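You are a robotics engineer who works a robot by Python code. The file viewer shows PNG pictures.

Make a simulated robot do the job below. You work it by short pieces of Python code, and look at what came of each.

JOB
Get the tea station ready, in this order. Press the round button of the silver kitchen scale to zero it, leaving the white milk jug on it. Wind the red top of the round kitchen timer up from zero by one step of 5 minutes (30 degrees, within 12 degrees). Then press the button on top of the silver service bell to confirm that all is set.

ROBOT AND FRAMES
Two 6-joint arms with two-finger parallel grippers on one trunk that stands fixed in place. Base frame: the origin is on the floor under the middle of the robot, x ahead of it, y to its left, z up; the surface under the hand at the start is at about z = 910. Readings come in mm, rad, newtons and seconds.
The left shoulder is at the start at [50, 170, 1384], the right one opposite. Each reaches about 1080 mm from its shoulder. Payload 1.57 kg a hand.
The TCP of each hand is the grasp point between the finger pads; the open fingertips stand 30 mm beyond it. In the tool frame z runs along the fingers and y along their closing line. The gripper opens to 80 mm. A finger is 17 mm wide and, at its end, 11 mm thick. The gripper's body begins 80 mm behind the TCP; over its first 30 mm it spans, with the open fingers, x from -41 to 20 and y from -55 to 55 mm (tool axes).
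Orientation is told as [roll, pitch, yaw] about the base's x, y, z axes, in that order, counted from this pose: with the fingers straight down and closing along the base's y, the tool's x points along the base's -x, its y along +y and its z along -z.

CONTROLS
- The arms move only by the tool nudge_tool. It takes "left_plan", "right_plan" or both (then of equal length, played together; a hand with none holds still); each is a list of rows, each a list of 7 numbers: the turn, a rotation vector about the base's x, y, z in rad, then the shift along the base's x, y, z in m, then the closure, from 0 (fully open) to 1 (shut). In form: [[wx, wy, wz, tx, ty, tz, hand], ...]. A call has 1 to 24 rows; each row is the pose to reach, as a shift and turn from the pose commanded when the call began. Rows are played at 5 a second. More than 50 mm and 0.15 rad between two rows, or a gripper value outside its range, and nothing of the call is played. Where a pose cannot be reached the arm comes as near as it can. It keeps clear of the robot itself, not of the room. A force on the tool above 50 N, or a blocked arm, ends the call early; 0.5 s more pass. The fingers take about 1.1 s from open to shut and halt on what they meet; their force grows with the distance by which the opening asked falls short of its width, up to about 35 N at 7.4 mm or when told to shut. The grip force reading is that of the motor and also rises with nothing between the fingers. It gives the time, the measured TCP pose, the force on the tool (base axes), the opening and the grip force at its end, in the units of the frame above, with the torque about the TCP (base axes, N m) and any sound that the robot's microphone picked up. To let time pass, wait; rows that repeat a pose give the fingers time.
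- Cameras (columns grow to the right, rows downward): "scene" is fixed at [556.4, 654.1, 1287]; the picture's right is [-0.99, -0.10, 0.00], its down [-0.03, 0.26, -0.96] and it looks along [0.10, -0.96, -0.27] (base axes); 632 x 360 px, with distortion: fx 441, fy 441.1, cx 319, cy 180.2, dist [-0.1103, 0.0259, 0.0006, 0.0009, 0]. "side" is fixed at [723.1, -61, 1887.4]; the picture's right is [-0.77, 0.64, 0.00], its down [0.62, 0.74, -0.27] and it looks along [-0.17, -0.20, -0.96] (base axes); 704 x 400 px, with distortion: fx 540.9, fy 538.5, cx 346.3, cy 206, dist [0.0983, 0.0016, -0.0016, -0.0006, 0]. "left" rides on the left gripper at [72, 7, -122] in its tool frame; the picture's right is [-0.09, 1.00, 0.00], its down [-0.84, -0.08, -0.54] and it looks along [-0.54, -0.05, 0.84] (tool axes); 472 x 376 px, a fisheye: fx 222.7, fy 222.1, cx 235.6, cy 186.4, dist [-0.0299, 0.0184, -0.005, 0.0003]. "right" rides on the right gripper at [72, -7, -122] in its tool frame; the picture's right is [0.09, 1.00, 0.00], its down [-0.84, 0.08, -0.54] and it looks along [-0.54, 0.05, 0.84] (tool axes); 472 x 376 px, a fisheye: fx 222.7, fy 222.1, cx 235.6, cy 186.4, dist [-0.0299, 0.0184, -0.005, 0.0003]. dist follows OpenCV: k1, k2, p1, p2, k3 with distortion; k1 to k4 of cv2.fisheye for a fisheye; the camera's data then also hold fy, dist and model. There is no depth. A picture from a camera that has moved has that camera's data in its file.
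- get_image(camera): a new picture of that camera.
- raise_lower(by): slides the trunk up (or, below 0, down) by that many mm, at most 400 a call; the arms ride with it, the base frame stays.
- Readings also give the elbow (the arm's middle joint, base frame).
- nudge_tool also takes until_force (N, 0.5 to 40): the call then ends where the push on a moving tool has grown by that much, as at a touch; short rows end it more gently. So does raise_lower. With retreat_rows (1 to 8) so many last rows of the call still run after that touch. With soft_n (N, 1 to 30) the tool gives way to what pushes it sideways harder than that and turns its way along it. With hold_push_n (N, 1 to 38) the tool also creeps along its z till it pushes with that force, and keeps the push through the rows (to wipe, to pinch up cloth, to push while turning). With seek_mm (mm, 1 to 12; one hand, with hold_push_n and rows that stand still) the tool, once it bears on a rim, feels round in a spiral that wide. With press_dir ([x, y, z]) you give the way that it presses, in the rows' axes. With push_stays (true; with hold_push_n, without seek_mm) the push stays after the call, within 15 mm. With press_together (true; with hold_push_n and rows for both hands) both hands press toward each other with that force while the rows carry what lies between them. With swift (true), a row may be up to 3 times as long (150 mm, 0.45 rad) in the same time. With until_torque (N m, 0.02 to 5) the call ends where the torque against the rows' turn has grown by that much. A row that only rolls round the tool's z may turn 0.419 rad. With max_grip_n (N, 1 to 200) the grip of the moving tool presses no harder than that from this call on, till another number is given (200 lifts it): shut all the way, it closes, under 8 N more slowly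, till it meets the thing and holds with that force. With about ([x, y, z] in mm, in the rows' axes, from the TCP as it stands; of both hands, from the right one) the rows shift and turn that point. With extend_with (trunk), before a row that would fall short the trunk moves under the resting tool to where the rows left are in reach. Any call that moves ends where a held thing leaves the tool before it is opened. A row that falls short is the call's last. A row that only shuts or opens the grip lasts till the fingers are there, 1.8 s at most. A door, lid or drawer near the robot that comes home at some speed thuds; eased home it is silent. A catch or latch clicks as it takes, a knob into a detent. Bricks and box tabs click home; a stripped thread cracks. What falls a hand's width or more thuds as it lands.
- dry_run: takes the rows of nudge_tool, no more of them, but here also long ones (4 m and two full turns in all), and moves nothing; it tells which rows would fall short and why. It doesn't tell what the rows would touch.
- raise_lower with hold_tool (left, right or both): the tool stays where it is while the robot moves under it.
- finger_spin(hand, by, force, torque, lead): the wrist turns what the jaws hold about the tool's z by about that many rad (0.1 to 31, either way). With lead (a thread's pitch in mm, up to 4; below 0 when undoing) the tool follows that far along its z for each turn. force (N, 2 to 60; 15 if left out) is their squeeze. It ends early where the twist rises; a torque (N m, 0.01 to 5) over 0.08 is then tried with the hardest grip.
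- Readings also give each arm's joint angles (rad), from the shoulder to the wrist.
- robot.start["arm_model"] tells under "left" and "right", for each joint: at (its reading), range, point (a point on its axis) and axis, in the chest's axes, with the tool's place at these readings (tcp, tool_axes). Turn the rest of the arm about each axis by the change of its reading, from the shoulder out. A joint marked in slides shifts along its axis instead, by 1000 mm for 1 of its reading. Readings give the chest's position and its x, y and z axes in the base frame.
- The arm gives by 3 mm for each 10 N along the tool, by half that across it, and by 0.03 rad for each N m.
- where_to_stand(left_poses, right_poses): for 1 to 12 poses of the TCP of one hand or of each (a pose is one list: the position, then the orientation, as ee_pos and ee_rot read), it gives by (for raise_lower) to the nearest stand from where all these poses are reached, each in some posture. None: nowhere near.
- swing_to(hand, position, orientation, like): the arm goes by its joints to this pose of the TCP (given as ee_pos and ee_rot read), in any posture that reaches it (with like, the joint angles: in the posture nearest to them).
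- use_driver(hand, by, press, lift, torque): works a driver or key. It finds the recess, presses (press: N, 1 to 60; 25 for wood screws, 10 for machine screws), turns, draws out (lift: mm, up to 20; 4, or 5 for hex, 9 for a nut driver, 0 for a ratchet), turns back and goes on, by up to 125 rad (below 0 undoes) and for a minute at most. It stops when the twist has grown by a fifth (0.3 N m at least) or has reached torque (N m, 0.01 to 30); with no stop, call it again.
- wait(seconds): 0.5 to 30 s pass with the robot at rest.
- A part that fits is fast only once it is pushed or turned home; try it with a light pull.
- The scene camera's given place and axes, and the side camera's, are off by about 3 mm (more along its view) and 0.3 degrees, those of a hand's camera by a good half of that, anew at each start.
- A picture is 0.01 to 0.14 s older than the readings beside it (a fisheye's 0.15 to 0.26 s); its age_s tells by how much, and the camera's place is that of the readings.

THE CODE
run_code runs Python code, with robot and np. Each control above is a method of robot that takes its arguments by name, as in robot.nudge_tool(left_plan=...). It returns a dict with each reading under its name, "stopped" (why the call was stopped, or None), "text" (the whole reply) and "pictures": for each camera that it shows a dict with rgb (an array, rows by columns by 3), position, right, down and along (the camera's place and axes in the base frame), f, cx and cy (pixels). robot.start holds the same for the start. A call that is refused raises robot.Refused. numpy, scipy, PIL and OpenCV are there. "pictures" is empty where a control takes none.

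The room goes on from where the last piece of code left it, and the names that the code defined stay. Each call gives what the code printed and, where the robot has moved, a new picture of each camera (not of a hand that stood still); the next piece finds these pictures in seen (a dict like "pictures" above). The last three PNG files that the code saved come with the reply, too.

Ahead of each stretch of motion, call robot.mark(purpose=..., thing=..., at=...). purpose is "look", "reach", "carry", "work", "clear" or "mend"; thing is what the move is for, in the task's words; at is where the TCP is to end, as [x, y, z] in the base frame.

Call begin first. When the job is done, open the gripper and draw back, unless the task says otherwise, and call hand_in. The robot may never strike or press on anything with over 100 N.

Request:
begin()

```text
The code runs in /workdir/runs/start0.
time: 0.0
left_ee_pos: [793.3, 169.6, 1163.8]
left_ee_rot: [0.0, 0.001, 0.0]
left_ft_force: [0.8, 0.0, 0.8]
left_ft_torque: [0.03, 0.01, -0.03]
left_grip_width: 80.0
left_finger_force: 0.0
left_joint angles: [0.0, 0.0, 0.155, 0.187, 0.0, -1.571, 0.0]
left_elbow: [692.1, 168.2, 1384.0]
right_ee_pos: [554.6, -466.4, 1161.7]
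right_ee_rot: [0.0, 0.0, 0.001]
right_ft_force: [-0.5, -0.4, 0.7]
right_ft_torque: [0.01, -0.02, 0.01]
right_grip_width: 80.1
right_finger_force: 0.1
right_joint angles: [0.532, 0.0, 0.093, 0.093, 0.0, -1.571, -0.532]
right_elbow: [466.8, -415.5, 1385.5]
trunk travel left (down, up): [-889.0, 81.0]
chest position: [0.0, -1.6, 1384.4]
chest axes: [[1.0, 0.0, -0.0006], [0.0, 1.0, 0.0004], [0.0006, -0.0004, 1.0]]
at 0 s; pictures: scene, right, left, side
```

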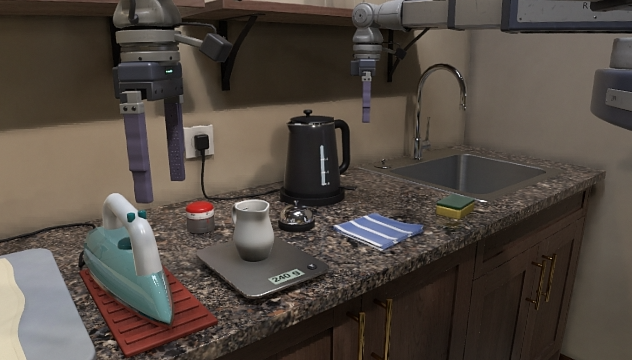

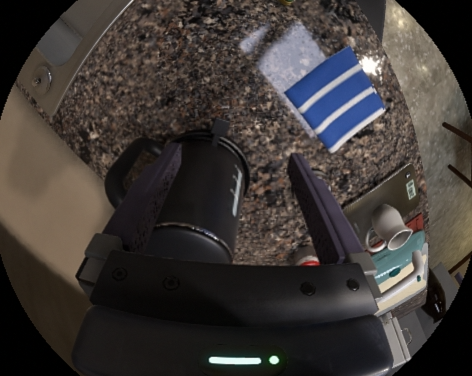

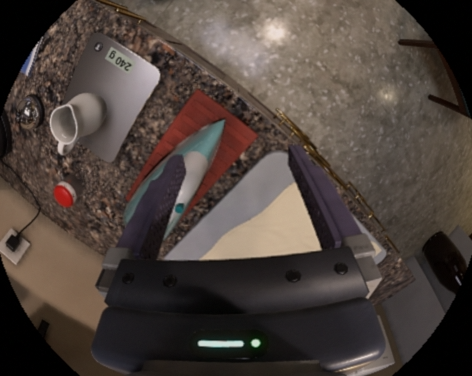

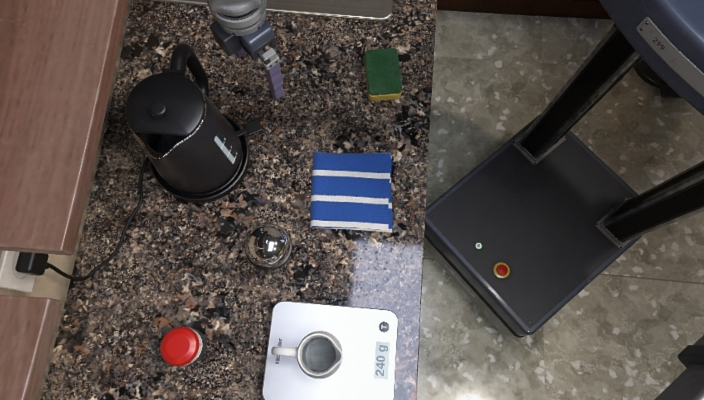

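```python
import cv2, json
from PIL import Image
print(robot.start.keys())
P=robot.start['pictures']
for k,v in P.items():
    print(k,{a:(b if a!='rgb' else b.shape) for a,b in v.items()})
print(robot.start['arm_model'])
def crop(img,box,s,name):
    im=Image.fromarray(img).crop(box)
    im=im.resize((im.width*s,im.height*s),Image.BICUBIC); im.save(name)
crop(P['scene']['rgb'],(170,170,370,310),6,'a.png')
crop(P['side']['rgb'],(140,210,420,400),5,'b.png')
crop(P['left']['rgb'],(0,10,200,230),5,'c.png')
```

```text
dict_keys(['stopped', 'text', 'time', 'left_ee_pos', 'left_ee_rot', 'left_ft_force', 'left_ft_torque', 'left_grip_width', 'left_finger_force', 'left_joint angles', 'left_elbow', 'right_ee_pos', 'right_ee_rot', 'right_ft_force', 'right_ft_torque', 'right_grip_width', 'right_finger_force', 'right_joint angles', 'right_elbow', 'trunk travel left (down, up)', 'chest position', 'chest axes', 'pictures', 'arm_model'])
scene {'position': array([ 556.4,  654.1, 1287. ]), 'right': array([-0.9945, -0.1047,  0.    ]), 'down': array([-0.0278,  0.2638, -0.9642]), 'along': array([ 0.1009, -0.9589, -0.2653]), 'f': 441.0, 'cx': 319.0, 'cy': 180.2, 'fy': 441.1, 'dist': array([-0.1103,  0.0259,  0.0006,  0.0009,  0.    ]), 'model': 'radial', 'age_s': 0.042, 'rgb': (360, 632, 3)}
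right {'position': array([ 481.3, -474.6, 1284.5]), 'right': array([-0.0924,  0.9958,  0.0021]), 'down': array([0.8372, 0.0765, 0.5415]), 'along': array([ 0.5391,  0.0518, -0.8406]), 'f': 222.7, 'cx': 235.6, 'cy': 186.4, 'fy': 222.1, 'dist': array([-0.0299,  0.0184, -0.005 ,  0.0003]), 'model': 'fisheye', 'age_s': 0.233, 'rgb': (376, 472, 3)}
left {'position': array([ 720.3,  175.4, 1286.3]), 'right': array([0.0931, 0.9957, 0.0012]), 'down': array([ 0.8376, -0.0789,  0.5406]), 'along': array([ 0.5384, -0.0493, -0.8413]), 'f': 222.7, 'cx': 235.6, 'cy': 186.4, 'fy': 222.1, 'dist': array([-0.0299,  0.0184, -0.005 ,  0.0003]), 'model': 'fisheye', 'age_s': 0.176, 'rgb': (376, 472, 3)}
side {'position': array([ 723.1,  -61. , 1887.4]), 'right': array([-0.7663,  0.6425,  0.    ]), 'down': array([ 0.6195,  0.7389, -0.2651]), 'along': array([-0.1703, -0.2031, -0.9642]), 'f': 540.9, 'cx': 346.3, 'cy': 206.0, 'fy': 538.5, 'dist': array([ 0.0983,  0.0016, -0.0016, -0.0006,  0.    ]), 'model': 'radial', 'age_s': 0.033, 'rgb': (400, 704, 3)}
{'left': {'at': [0.0, 0.0, 0.15533, 0.1871, 0.0, -1.5708, 0.0], 'range': [[-1.8675, 1.8675], [0.0, 0.0], [0.0, 0.24435], [0.0, 0.24435], [-2.86234, 2.86234], [-2.00713, 2.00713], [-3.00197, 3.00197]], 'point': [[49.2, 170.5, -109.4], [49.1, 170.6, 0.6], [484.5, 170.6, 0.9], [691.7, 170.6, 1.0], [691.7, 170.6, 1.0], [791.7, 170.6, 1.1], [791.7, 170.5, -63.9]], 'axis': [[-0.0006, 0.0004, 1.0], [0.0, 0.0, 0.0], [1.0, 0.0, 0.0006], [1.0, 0.0, 0.0006], [-1.0, 0.0, -0.0006], [0.0, -1.0, 0.0004], [-0.0005, 0.0004, 1.0]], 'slides': [False, False, True, True, False, False, False], 'tcp': [791.8, 170.5, -218.9], 'tool_axes': [[-1.0, 0.0, -0.0005], [0.0, 1.0, -0.0004], [0.0005, -0.0004, -1.0]]}, 'right': {'at': [0.5325, 0.0, 0.09198, 0.09198, 0.0, -1.5708, -0.53233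], 'range': [[-1.8675, 1.8675], [0.0, 0.0], [0.0, 0.24435], [0.0, 0.24435], [-2.86234, 2.86234], [-2.00713, 2.00713], [-3.00197, 3.00197]], 'point': [[49.2, -169.5, -109.2], [49.1, -169.4, 0.8], [369.6, -358.3, 1.1], [466.0, -415.1, 1.1], [466.0, -415.1, 1.1], [552.2, -465.9, 1.2], [552.2, -465.9, -63.8]], 'axis': [[0.0006, -0.0004, -1.0], [0.0, 0.0, 0.0], [0.8616, -0.5077, 0.0007], [0.8616, -0.5077, 0.0007], [0.8616, -0.5077, 0.0007], [-0.5077, -0.8616, 0.0001], [0.0005, -0.0004, -1.0]], 'slides': [False, False, True, True, False, False, False], 'tcp': [552.3, -466.0, -218.8], 'tool_axes': [[-1.0, 0.0001, -0.0005], [0.0001, 1.0, -0.0004], [0.0005, -0.0004, -1.0]]}}
at 0 s; pictures: a.png, b.png, c.png
```

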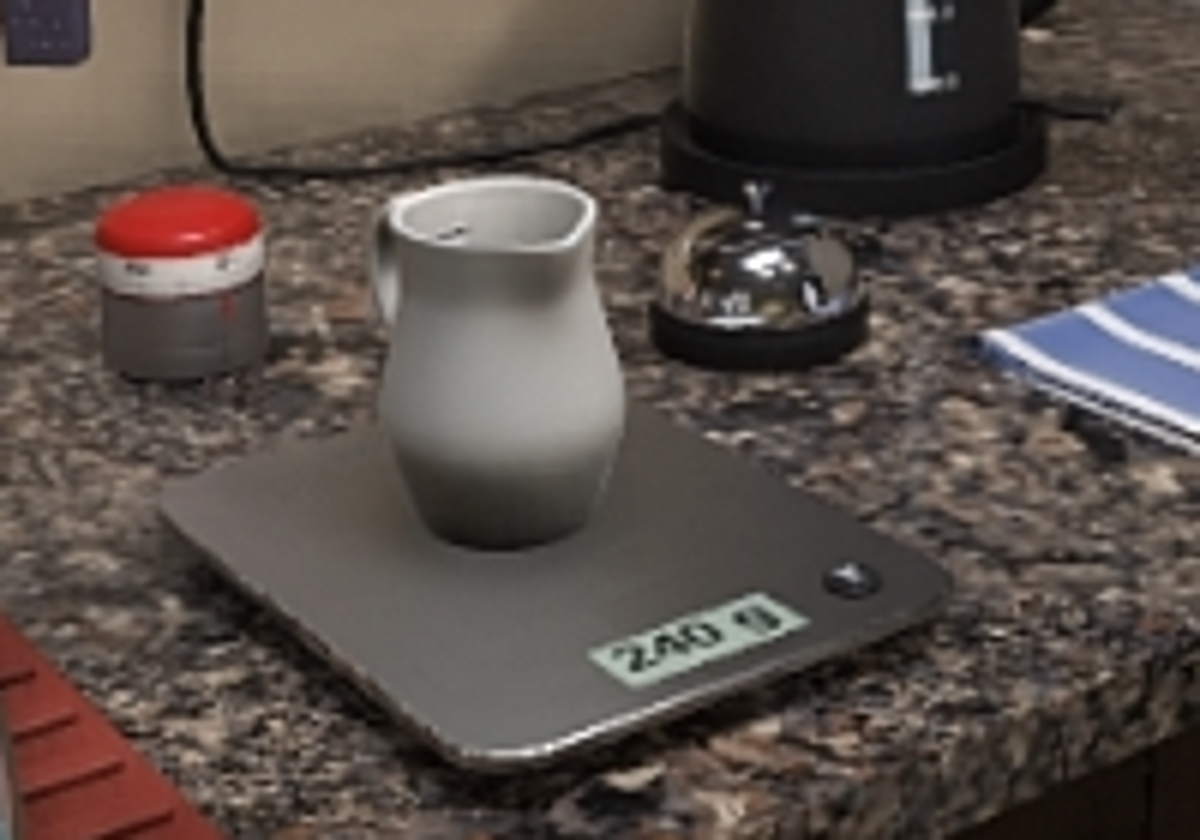

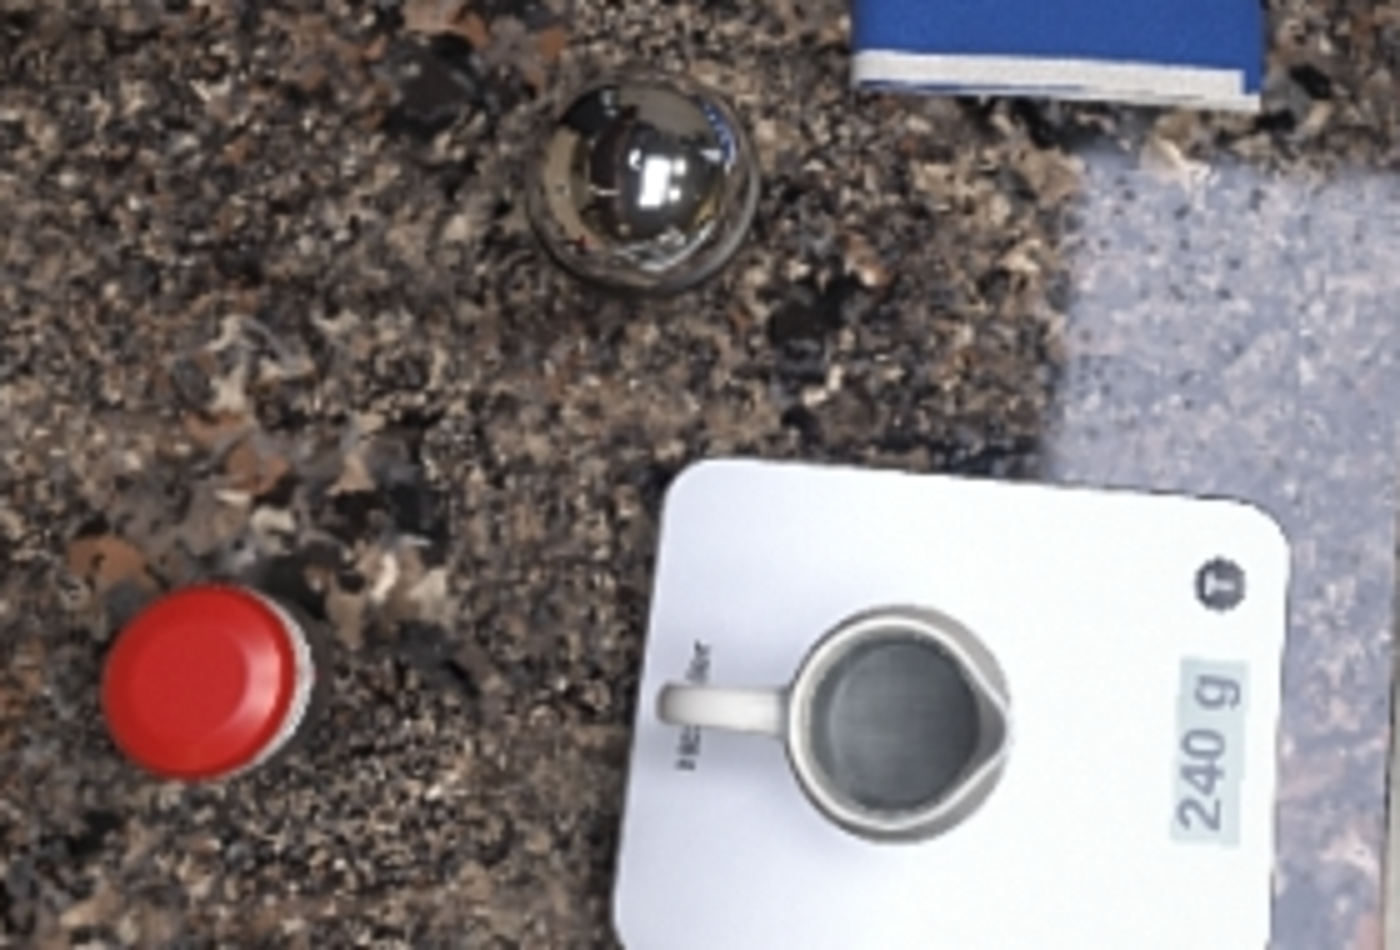

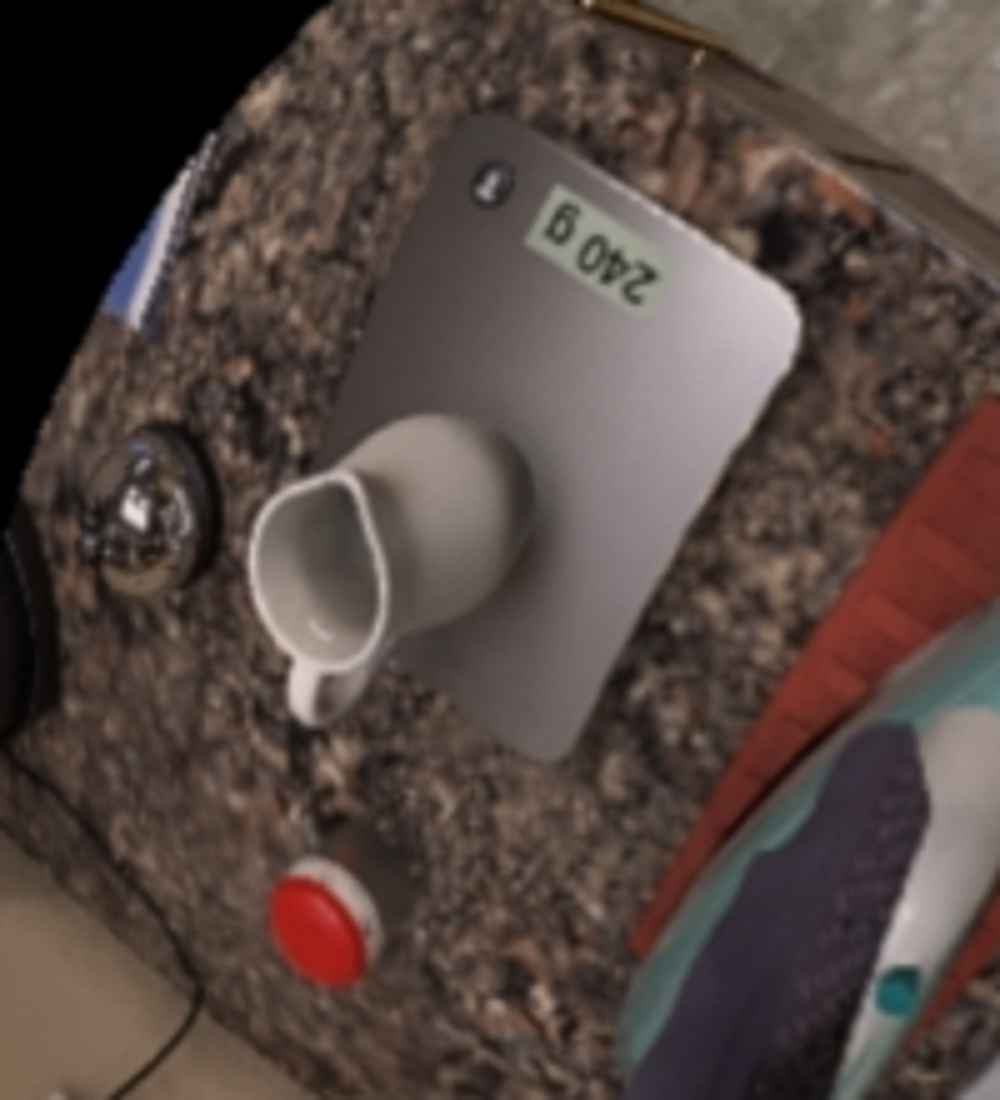

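```python
def K(c): return np.array([[c['f'],0,c['cx']],[0,c.get('fy',c['f']),c['cy']],[0,0,1.]])
def ray(c,u,v):
    p=np.array([[[u,v]]],float)
    if c['model']=='fisheye':
        q=cv2.fisheye.undistortPoints(p,K(c),np.array(c['dist']))[0,0]
    else:
        q=cv2.undistortPoints(p,K(c),np.array(c['dist']))[0,0]
    d=q[0]*c['right']+q[1]*c['down']+c['along']
    return np.array(c['position']),d/np.linalg.norm(d)
def proj(c,X):
    X=np.atleast_2d(np.array(X,float))-c['position']
    Y=np.stack([X@c['right'],X@c['down'],X@c['along']],1)
    if c['model']=='fisheye':
        r=np.hypot(Y[:,0],Y[:,1]); th=np.arctan2(r,Y[:,2]); k=c['dist']
        td=th*(1+k[0]*th**2+k[1]*th**4+k[2]*th**6+k[3]*th**8)
        return np.stack([c['cx']+c['f']*td*Y[:,0]/r,c['cy']+c['fy']*td*Y[:,1]/r],1)
    return cv2.projectPoints(Y,np.zeros(3),np.zeros(3),K(c),np.array(c['dist']))[0][:,0]
def onz(c,u,v,z):
    o,d=ray(c,u,v); return o+d*(z-o[2])/d[2]
def tri(rs):
    A=np.zeros((3,3));b=np.zeros(3)
    for o,d in rs:
        M=np.eye(3)-np.outer(d,d);A+=M;b+=M@o
    X=np.linalg.solve(A,b)
    return X.round(1),[round(float(np.linalg.norm((np.eye(3)-np.outer(d,d))@(X-o))),1) for o,d in rs]
def uc(box,s,u,v): return box[0]+(u+.5)/s-.5, box[1]+(v+.5)/s-.5
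A=lambda u,v: ray(P['scene'],*uc((170,170),6,u,v))
B=lambda u,v: ray(P['side'],*uc((140,210),5,u,v))
C=lambda u,v: ray(P['left'],*uc((0,10),5,u,v))
print('button',tri([A(850,577),B(1219,584),C(492,184)]))
print('timer top',tri([A(178,208),B(188,686),C(312,932)]))
print('bell btn',tri([A(758,186),B(630,170),C(93,528)]))
print('bell btn',tri([A(758,186),C(93,528)]))
print('jug spout',tri([A(566,245),B(1008,730),C(350,474)]))
print('display corner',tri([A(808,620),B(1247,662),C(557,184)]))
print('display corner',tri([A(590,652),B(1171,842),C(648,319)]))
print('display corner',tri([A(633,688),B(1235,846),C(680,255)]))
crop(P['scene']['rgb'],(176,192,226,242),20,'a.png')
crop(P['side']['rgb'],(235,215,305,280),14,'b.png')
crop(P['scene']['rgb'],(270,190,325,240),18,'c.png')
```

```text
button (array([643.7, -54.5, 931.5]), [1.5, 1.5, 2.4])
timer top (array([ 920.4, -246.8,  969.1]), [5.1, 3.1, 7.5])
bell btn (array([ 707.2, -288.8,  971.9]), [4.6, 4.4, 7.8])
bell btn (array([ 703.2, -256.6,  987.1]), [0.1, 0.1])
jug spout (array([ 728.6,  -63.5, 1028.3]), [2.3, 2.0, 3.6])
display corner (array([653. , -28.8, 930.1]), [1.3, 1.7, 2.6])
display corner (array([711. ,  -1.9, 930.7]), [1.4, 1.4, 2.3])
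display corner (array([694.3,  13.3, 929. ]), [2.5, 2.3, 4.2])
at 0 s; pictures: a.png, b.png, c.png
```

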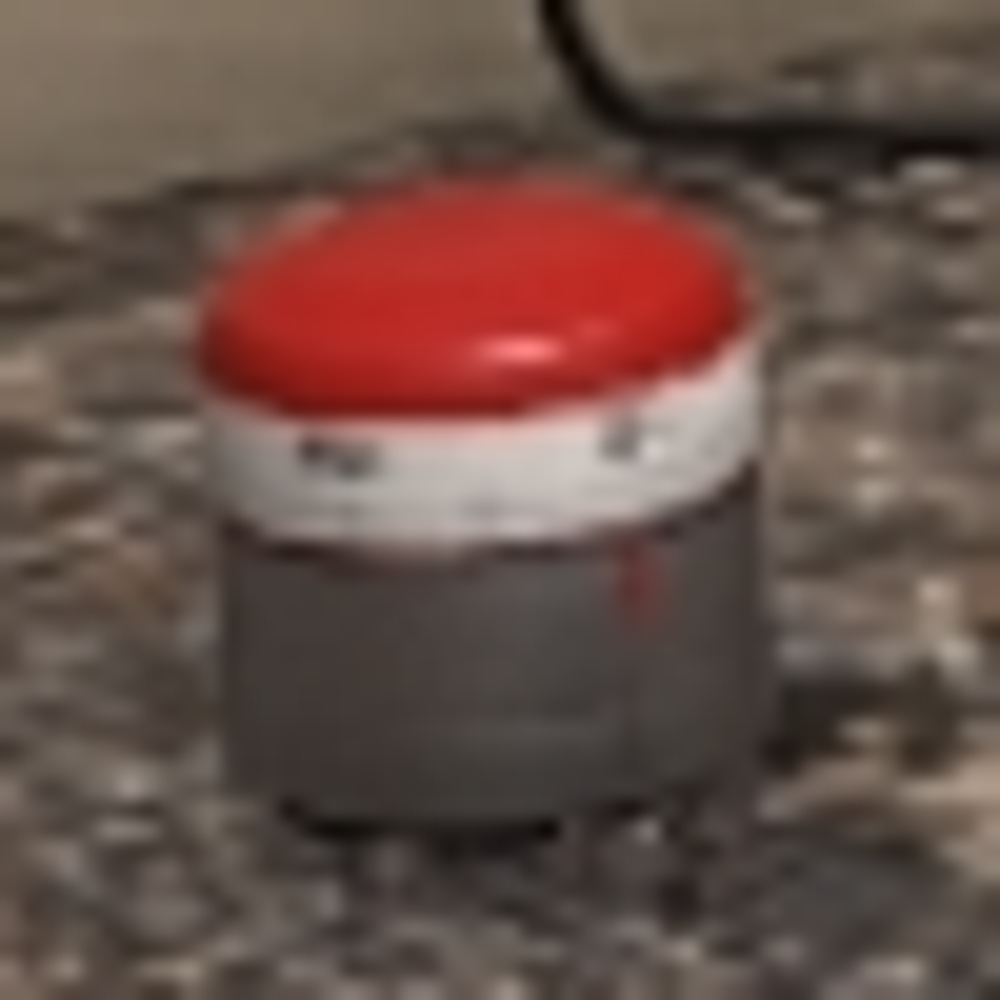

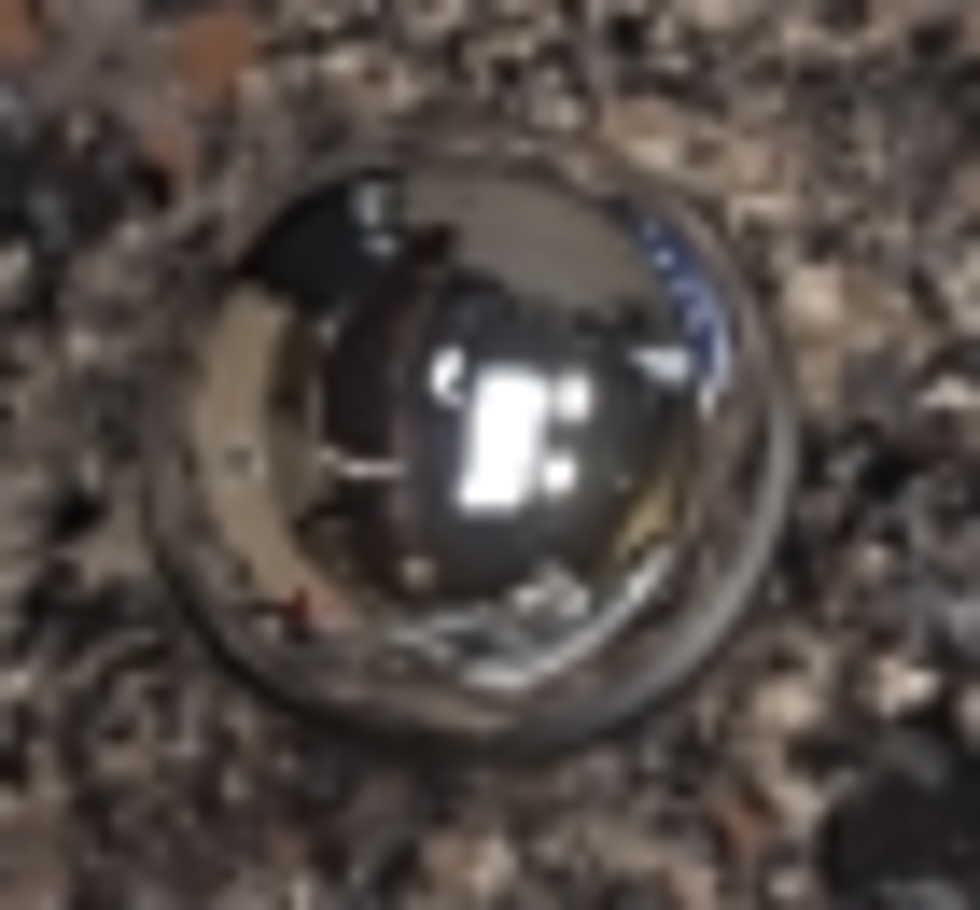

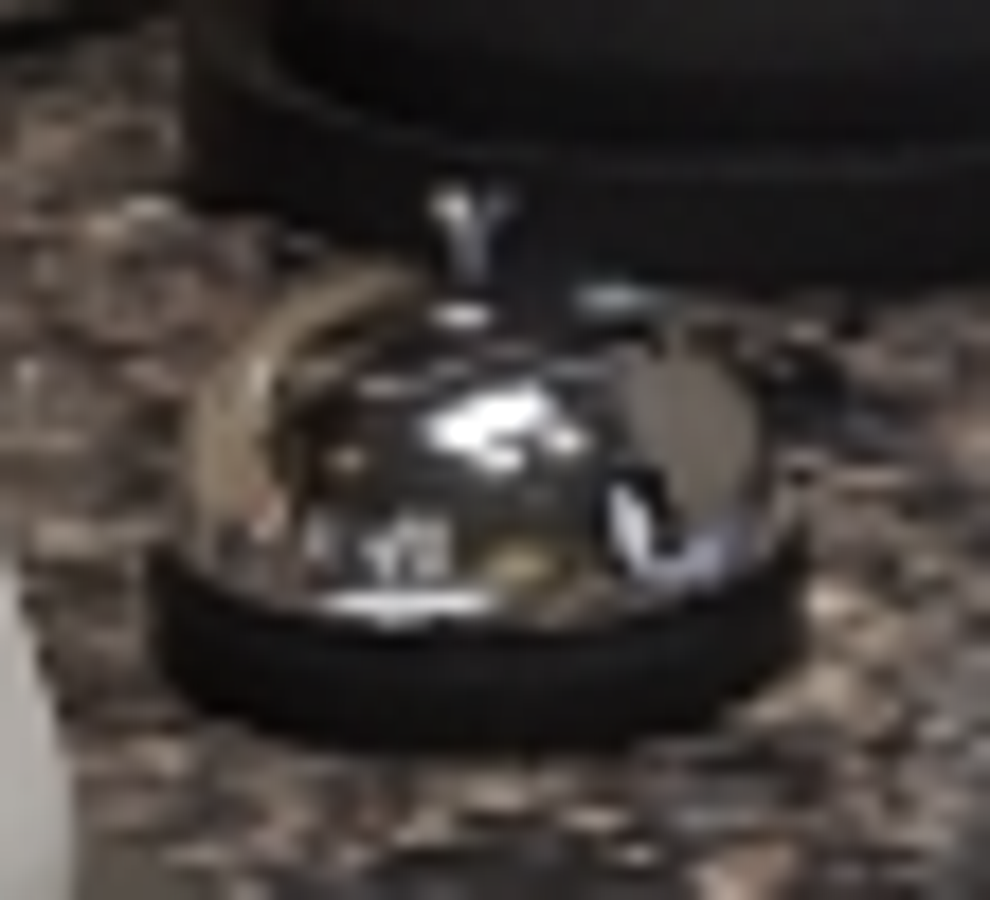

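```python
def show(r):
    print(r['text'] if isinstance(r,dict) and 'text' in r else r)
for plan in ([[0,0,0,-0.15,-0.224,0,1]],[[0,0,0,-0.15,-0.224,-0.03,1]],[[0,0,0,-0.15,-0.224,-0.08,1]],[[0,0,0,-0.15,-0.224,-0.2,1]]):
    try: show(robot.dry_run(left_plan=plan))
    except robot.Refused as e: print('ref',e)
for plan in ([[0,0,0,0.366,0.22,0,0]],[[0,0,0,0.366,0.22,-0.18,0]]):
    try: show(robot.dry_run(right_plan=plan))
    except robot.Refused as e: print('ref',e)
show(robot.where_to_stand(left_poses=[[644,-54,961,0,0,0]]))
show(robot.where_to_stand(right_poses=[[920,-247,980,0,0,0]]))
crop(P['scene']['rgb'],(0,0,632,360),3,'a.png')
crop(P['side']['rgb'],(0,0,470,400),3,'b.png')
crop(P['right']['rgb'],(0,0,472,376),3,'c.png')
```

```text
every row is in reach
left hand would fall short: row 1 (row 1: the arm can't take that pose from this posture; short by 249.0 mm and 0.0 rad; no clear posture reaches the last pose from here; with extend_with the robot looks for a place from which the rows are in reach)
left hand would fall short: row 1 (row 1: the arm can't take that pose from this posture; short by 277.0 mm and 0.0 rad; no clear posture reaches the last pose from here; with extend_with the robot looks for a place from which the rows are in reach)
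left hand would fall short: row 1 (row 1: the arm can't take that pose from this posture; short by 334.0 mm and 0.0 rad; the last pose is in reach with the trunk moved by -200.0 mm; with extend_with the robot looks for a place from which the rows are in reach)
every row is in reach
right hand would fall short: row 1 (row 1: the arm can't take that pose from this posture; short by 461.0 mm and 0.0 rad; no clear posture reaches the last pose from here; with extend_with the robot looks for a place from which the rows are in reach)
by: None
by: None
at 0 s; pictures: scene, side, a.png, b.png, c.png
```

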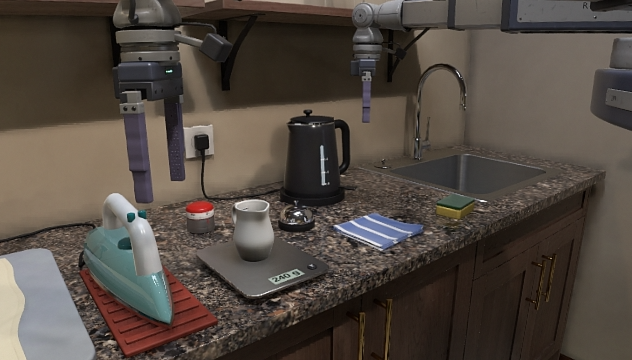

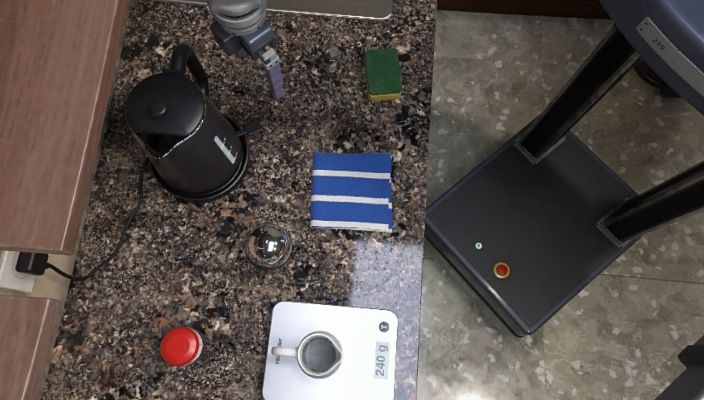

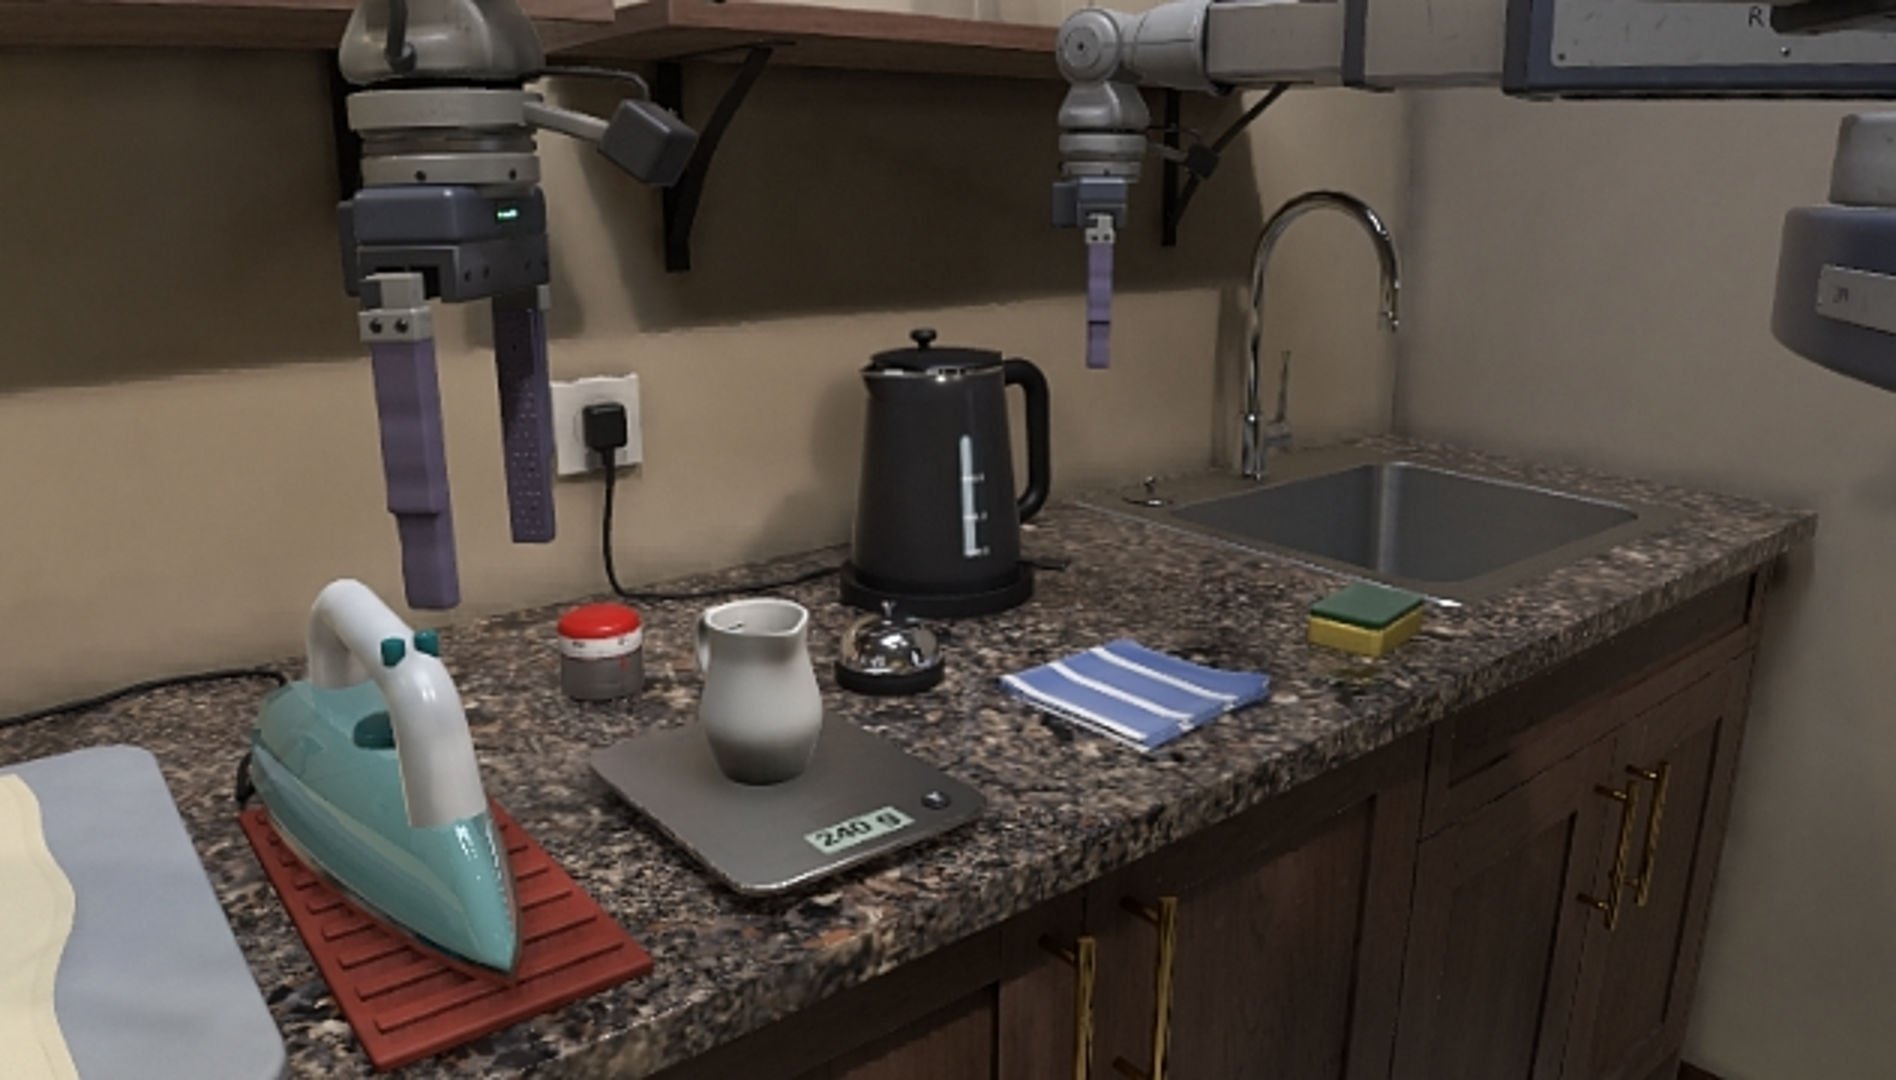

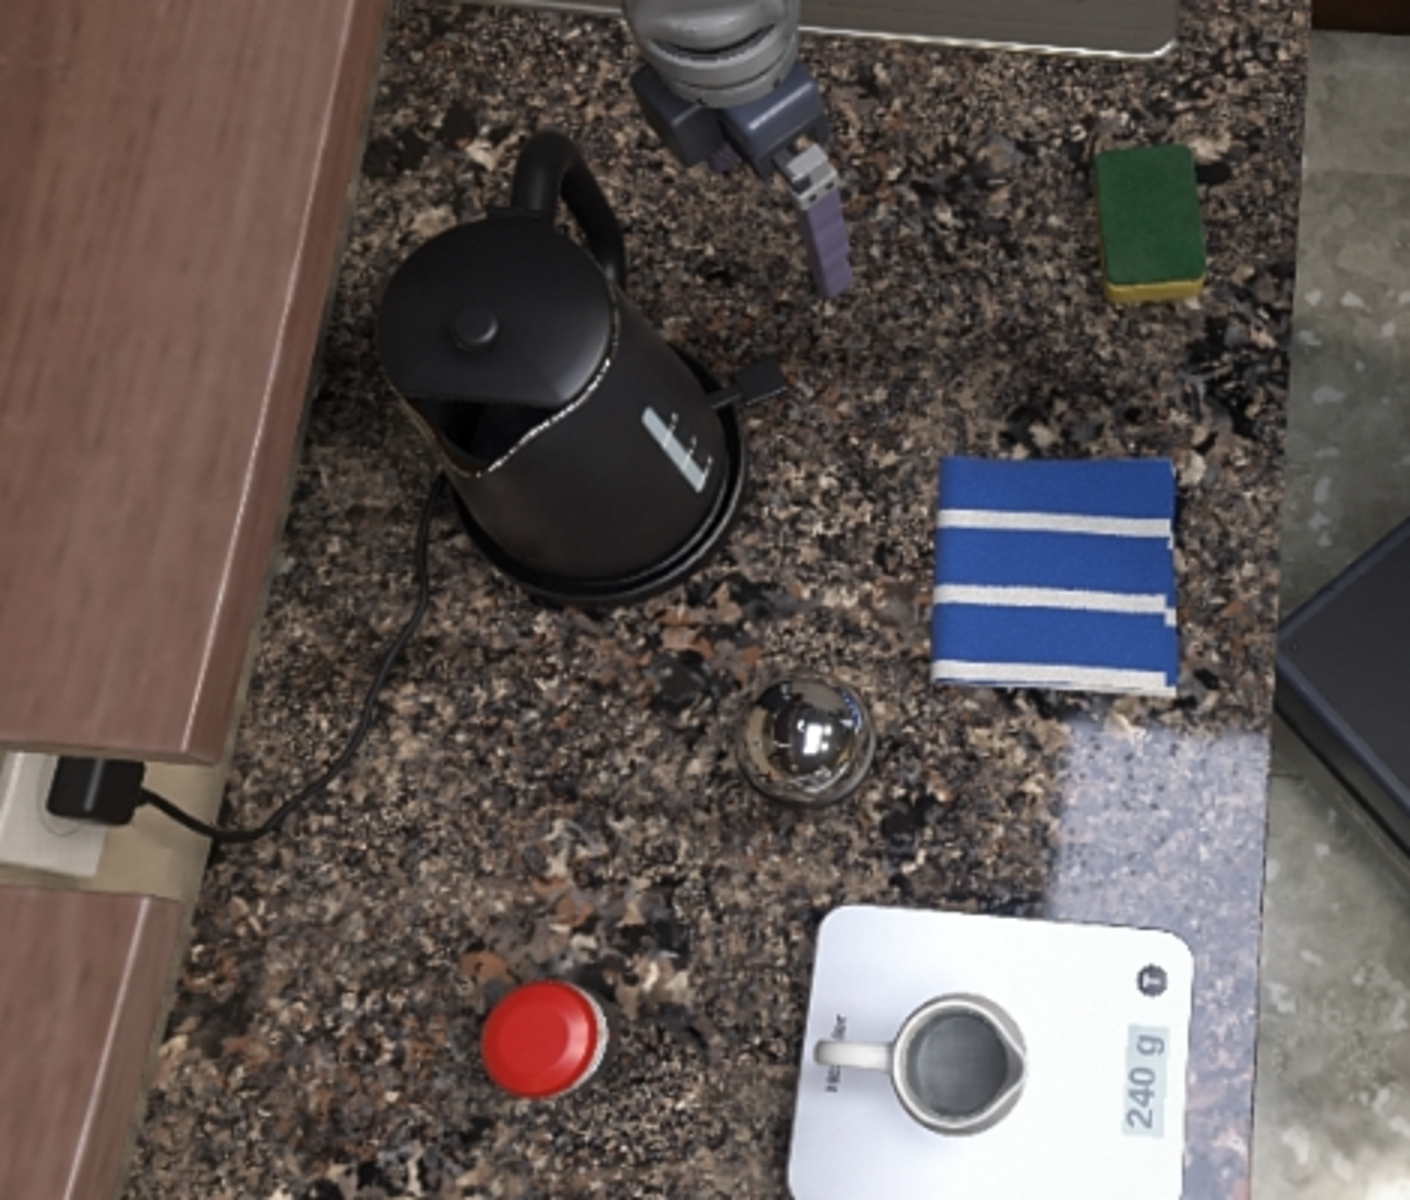

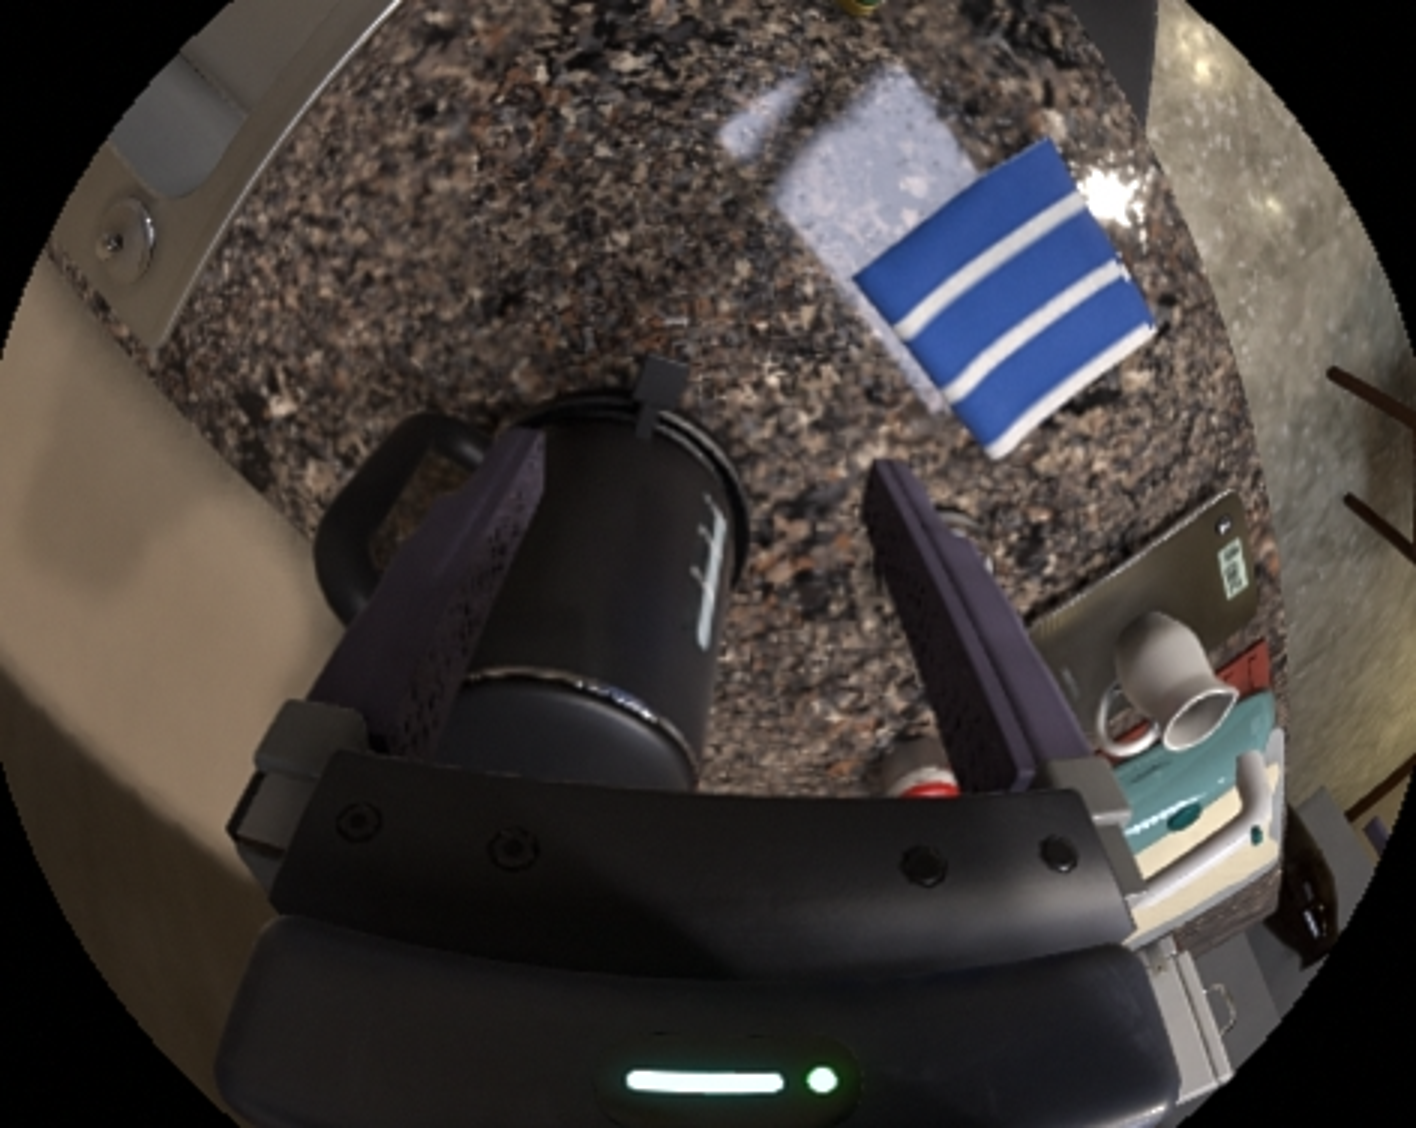

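```python
A3=lambda u,v: ray(P['scene'],*uc((0,0),3,u,v))
B3=lambda u,v: ray(P['side'],*uc((0,0),3,u,v))
R3=lambda u,v: ray(P['right'],*uc((0,0),3,u,v))
def z_(r,z): o,d=r; return (o+d*(z-o[2])/d[2]).round(1)
print('kettle knob',tri([A3(923,331),B3(473,327)]))
print('kettle switch',tri([A3(1055,565),B3(760,382),R3(660,380)]))
print('shelf corner top (R)',tri([A3(668,0),B3(187,755)]))
print('shelf corner bottom (R)',tri([A3(672,30),B3(218,762)]))
print('shelf corner bottom (L)',tri([A3(612,22),B3(180,900)]))
print('plug',tri([A3(603,408),B3(65,790)]))
print('cloth',tri([A3(1001,680),B3(932,682),R3(995,457)]),tri([A3(1128,640),B3(942,458),R3(853,277)]),tri([A3(1268,675),B3(1172,460),R3(1049,140)]),tri([A3(1146,748),B3(1175,692),R3(1155,328)]))
print('button',tri([A(850,577),B(1219,584),C(492,184),R3(1223,526)]))
print('button',tri([A(850,577),B(1219,584)]),tri([B(1219,584),C(492,184)]),tri([A(850,577),C(492,184)]))
print('timer',tri([A(178,208),B(188,686)]))
print('edge',z_(B3(1310,0),910),z_(B3(1275,660),910),z_(B3(1250,1190),910))
print('wall',z_(B3(210,840),910),z_(B3(135,1190),910))
print('sponge',z_(B3(1150,215),940))
print('jug rim',tri([A(492,212),B(888,722)]))
bb=lambda u,v: ray(P['side'],*uc((235,215),14,u,v))
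ba=lambda u,v: ray(P['scene'],*uc((270,190),18,u,v))
print('bell base',z_(bb(470,440),920),z_(ba(478,575),920))
print('bell knob',tri([ba(470,200),bb(435,370)]))
show(robot.where_to_stand(left_poses=[[644,-54,963.8,0,0,0]]))
show(robot.where_to_stand(right_poses=[[920,-247,961.7,0,0,0]]))
crop(P['left']['rgb'],(0,0,472,376),3,'c.png')
crop(P['side']['rgb'],(400,0,704,400),3,'b.png')
```

```text
kettle knob (array([ 709.4, -502.8, 1157.9]), [0.3, 0.3])
kettle switch (array([ 589.4, -488.7,  949.9]), [1.6, 2.9, 2.5])
shelf corner top (R) (array([ 856.8, -287.4, 1412.1]), [2.2, 2.2])
shelf corner bottom (R) (array([ 856. , -289.5, 1392.2]), [1.5, 1.5])
shelf corner bottom (L) (array([ 886.9, -259.4, 1395. ]), [3.3, 3.3])
plug (array([ 993. , -462.3, 1092.4]), [1.3, 1.3])
cloth (array([ 623.8, -277.3,  920.1]), [2.7, 4.8, 3.0]) (array([ 526.6, -388.8,  916.4]), [2.6, 4.2, 1.9]) (array([ 421.2, -290.8,  927.5]), [0.9, 1.9, 2.0]) (array([ 515.3, -177.6,  914.5]), [1.3, 2.5, 3.0])
button (array([642.9, -54.8, 930.4]), [2.7, 1.6, 1.8, 2.6])
button (array([644.5, -56. , 931.9]), [0.5, 0.5]) (array([642.5, -55.8, 926.1]), [1.1, 1.1]) (array([643.8, -49.5, 935.3]), [0.5, 0.5])
timer (array([ 922.4, -247.2,  973.7]), [0.0, 0.0])
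edge [ 125.2 -486.1  910. ] [ 455.9 -153.   910. ] [675.1  65.9 910. ]
wall [1010.8 -475.9  910. ] [1141.7 -335.3  910. ]
sponge [ 326.9 -422.9  940. ]
jug rim (array([ 757.1,  -90.1, 1030.9]), [1.2, 1.2])
bell base [ 709.4 -298.   920. ] [ 711.3 -304.4  920. ]
bell knob (array([ 709. , -294.1,  974.8]), [0.9, 0.9])
by: -200.0
by: None
at 0 s; pictures: scene, side, c.png, b.png
```

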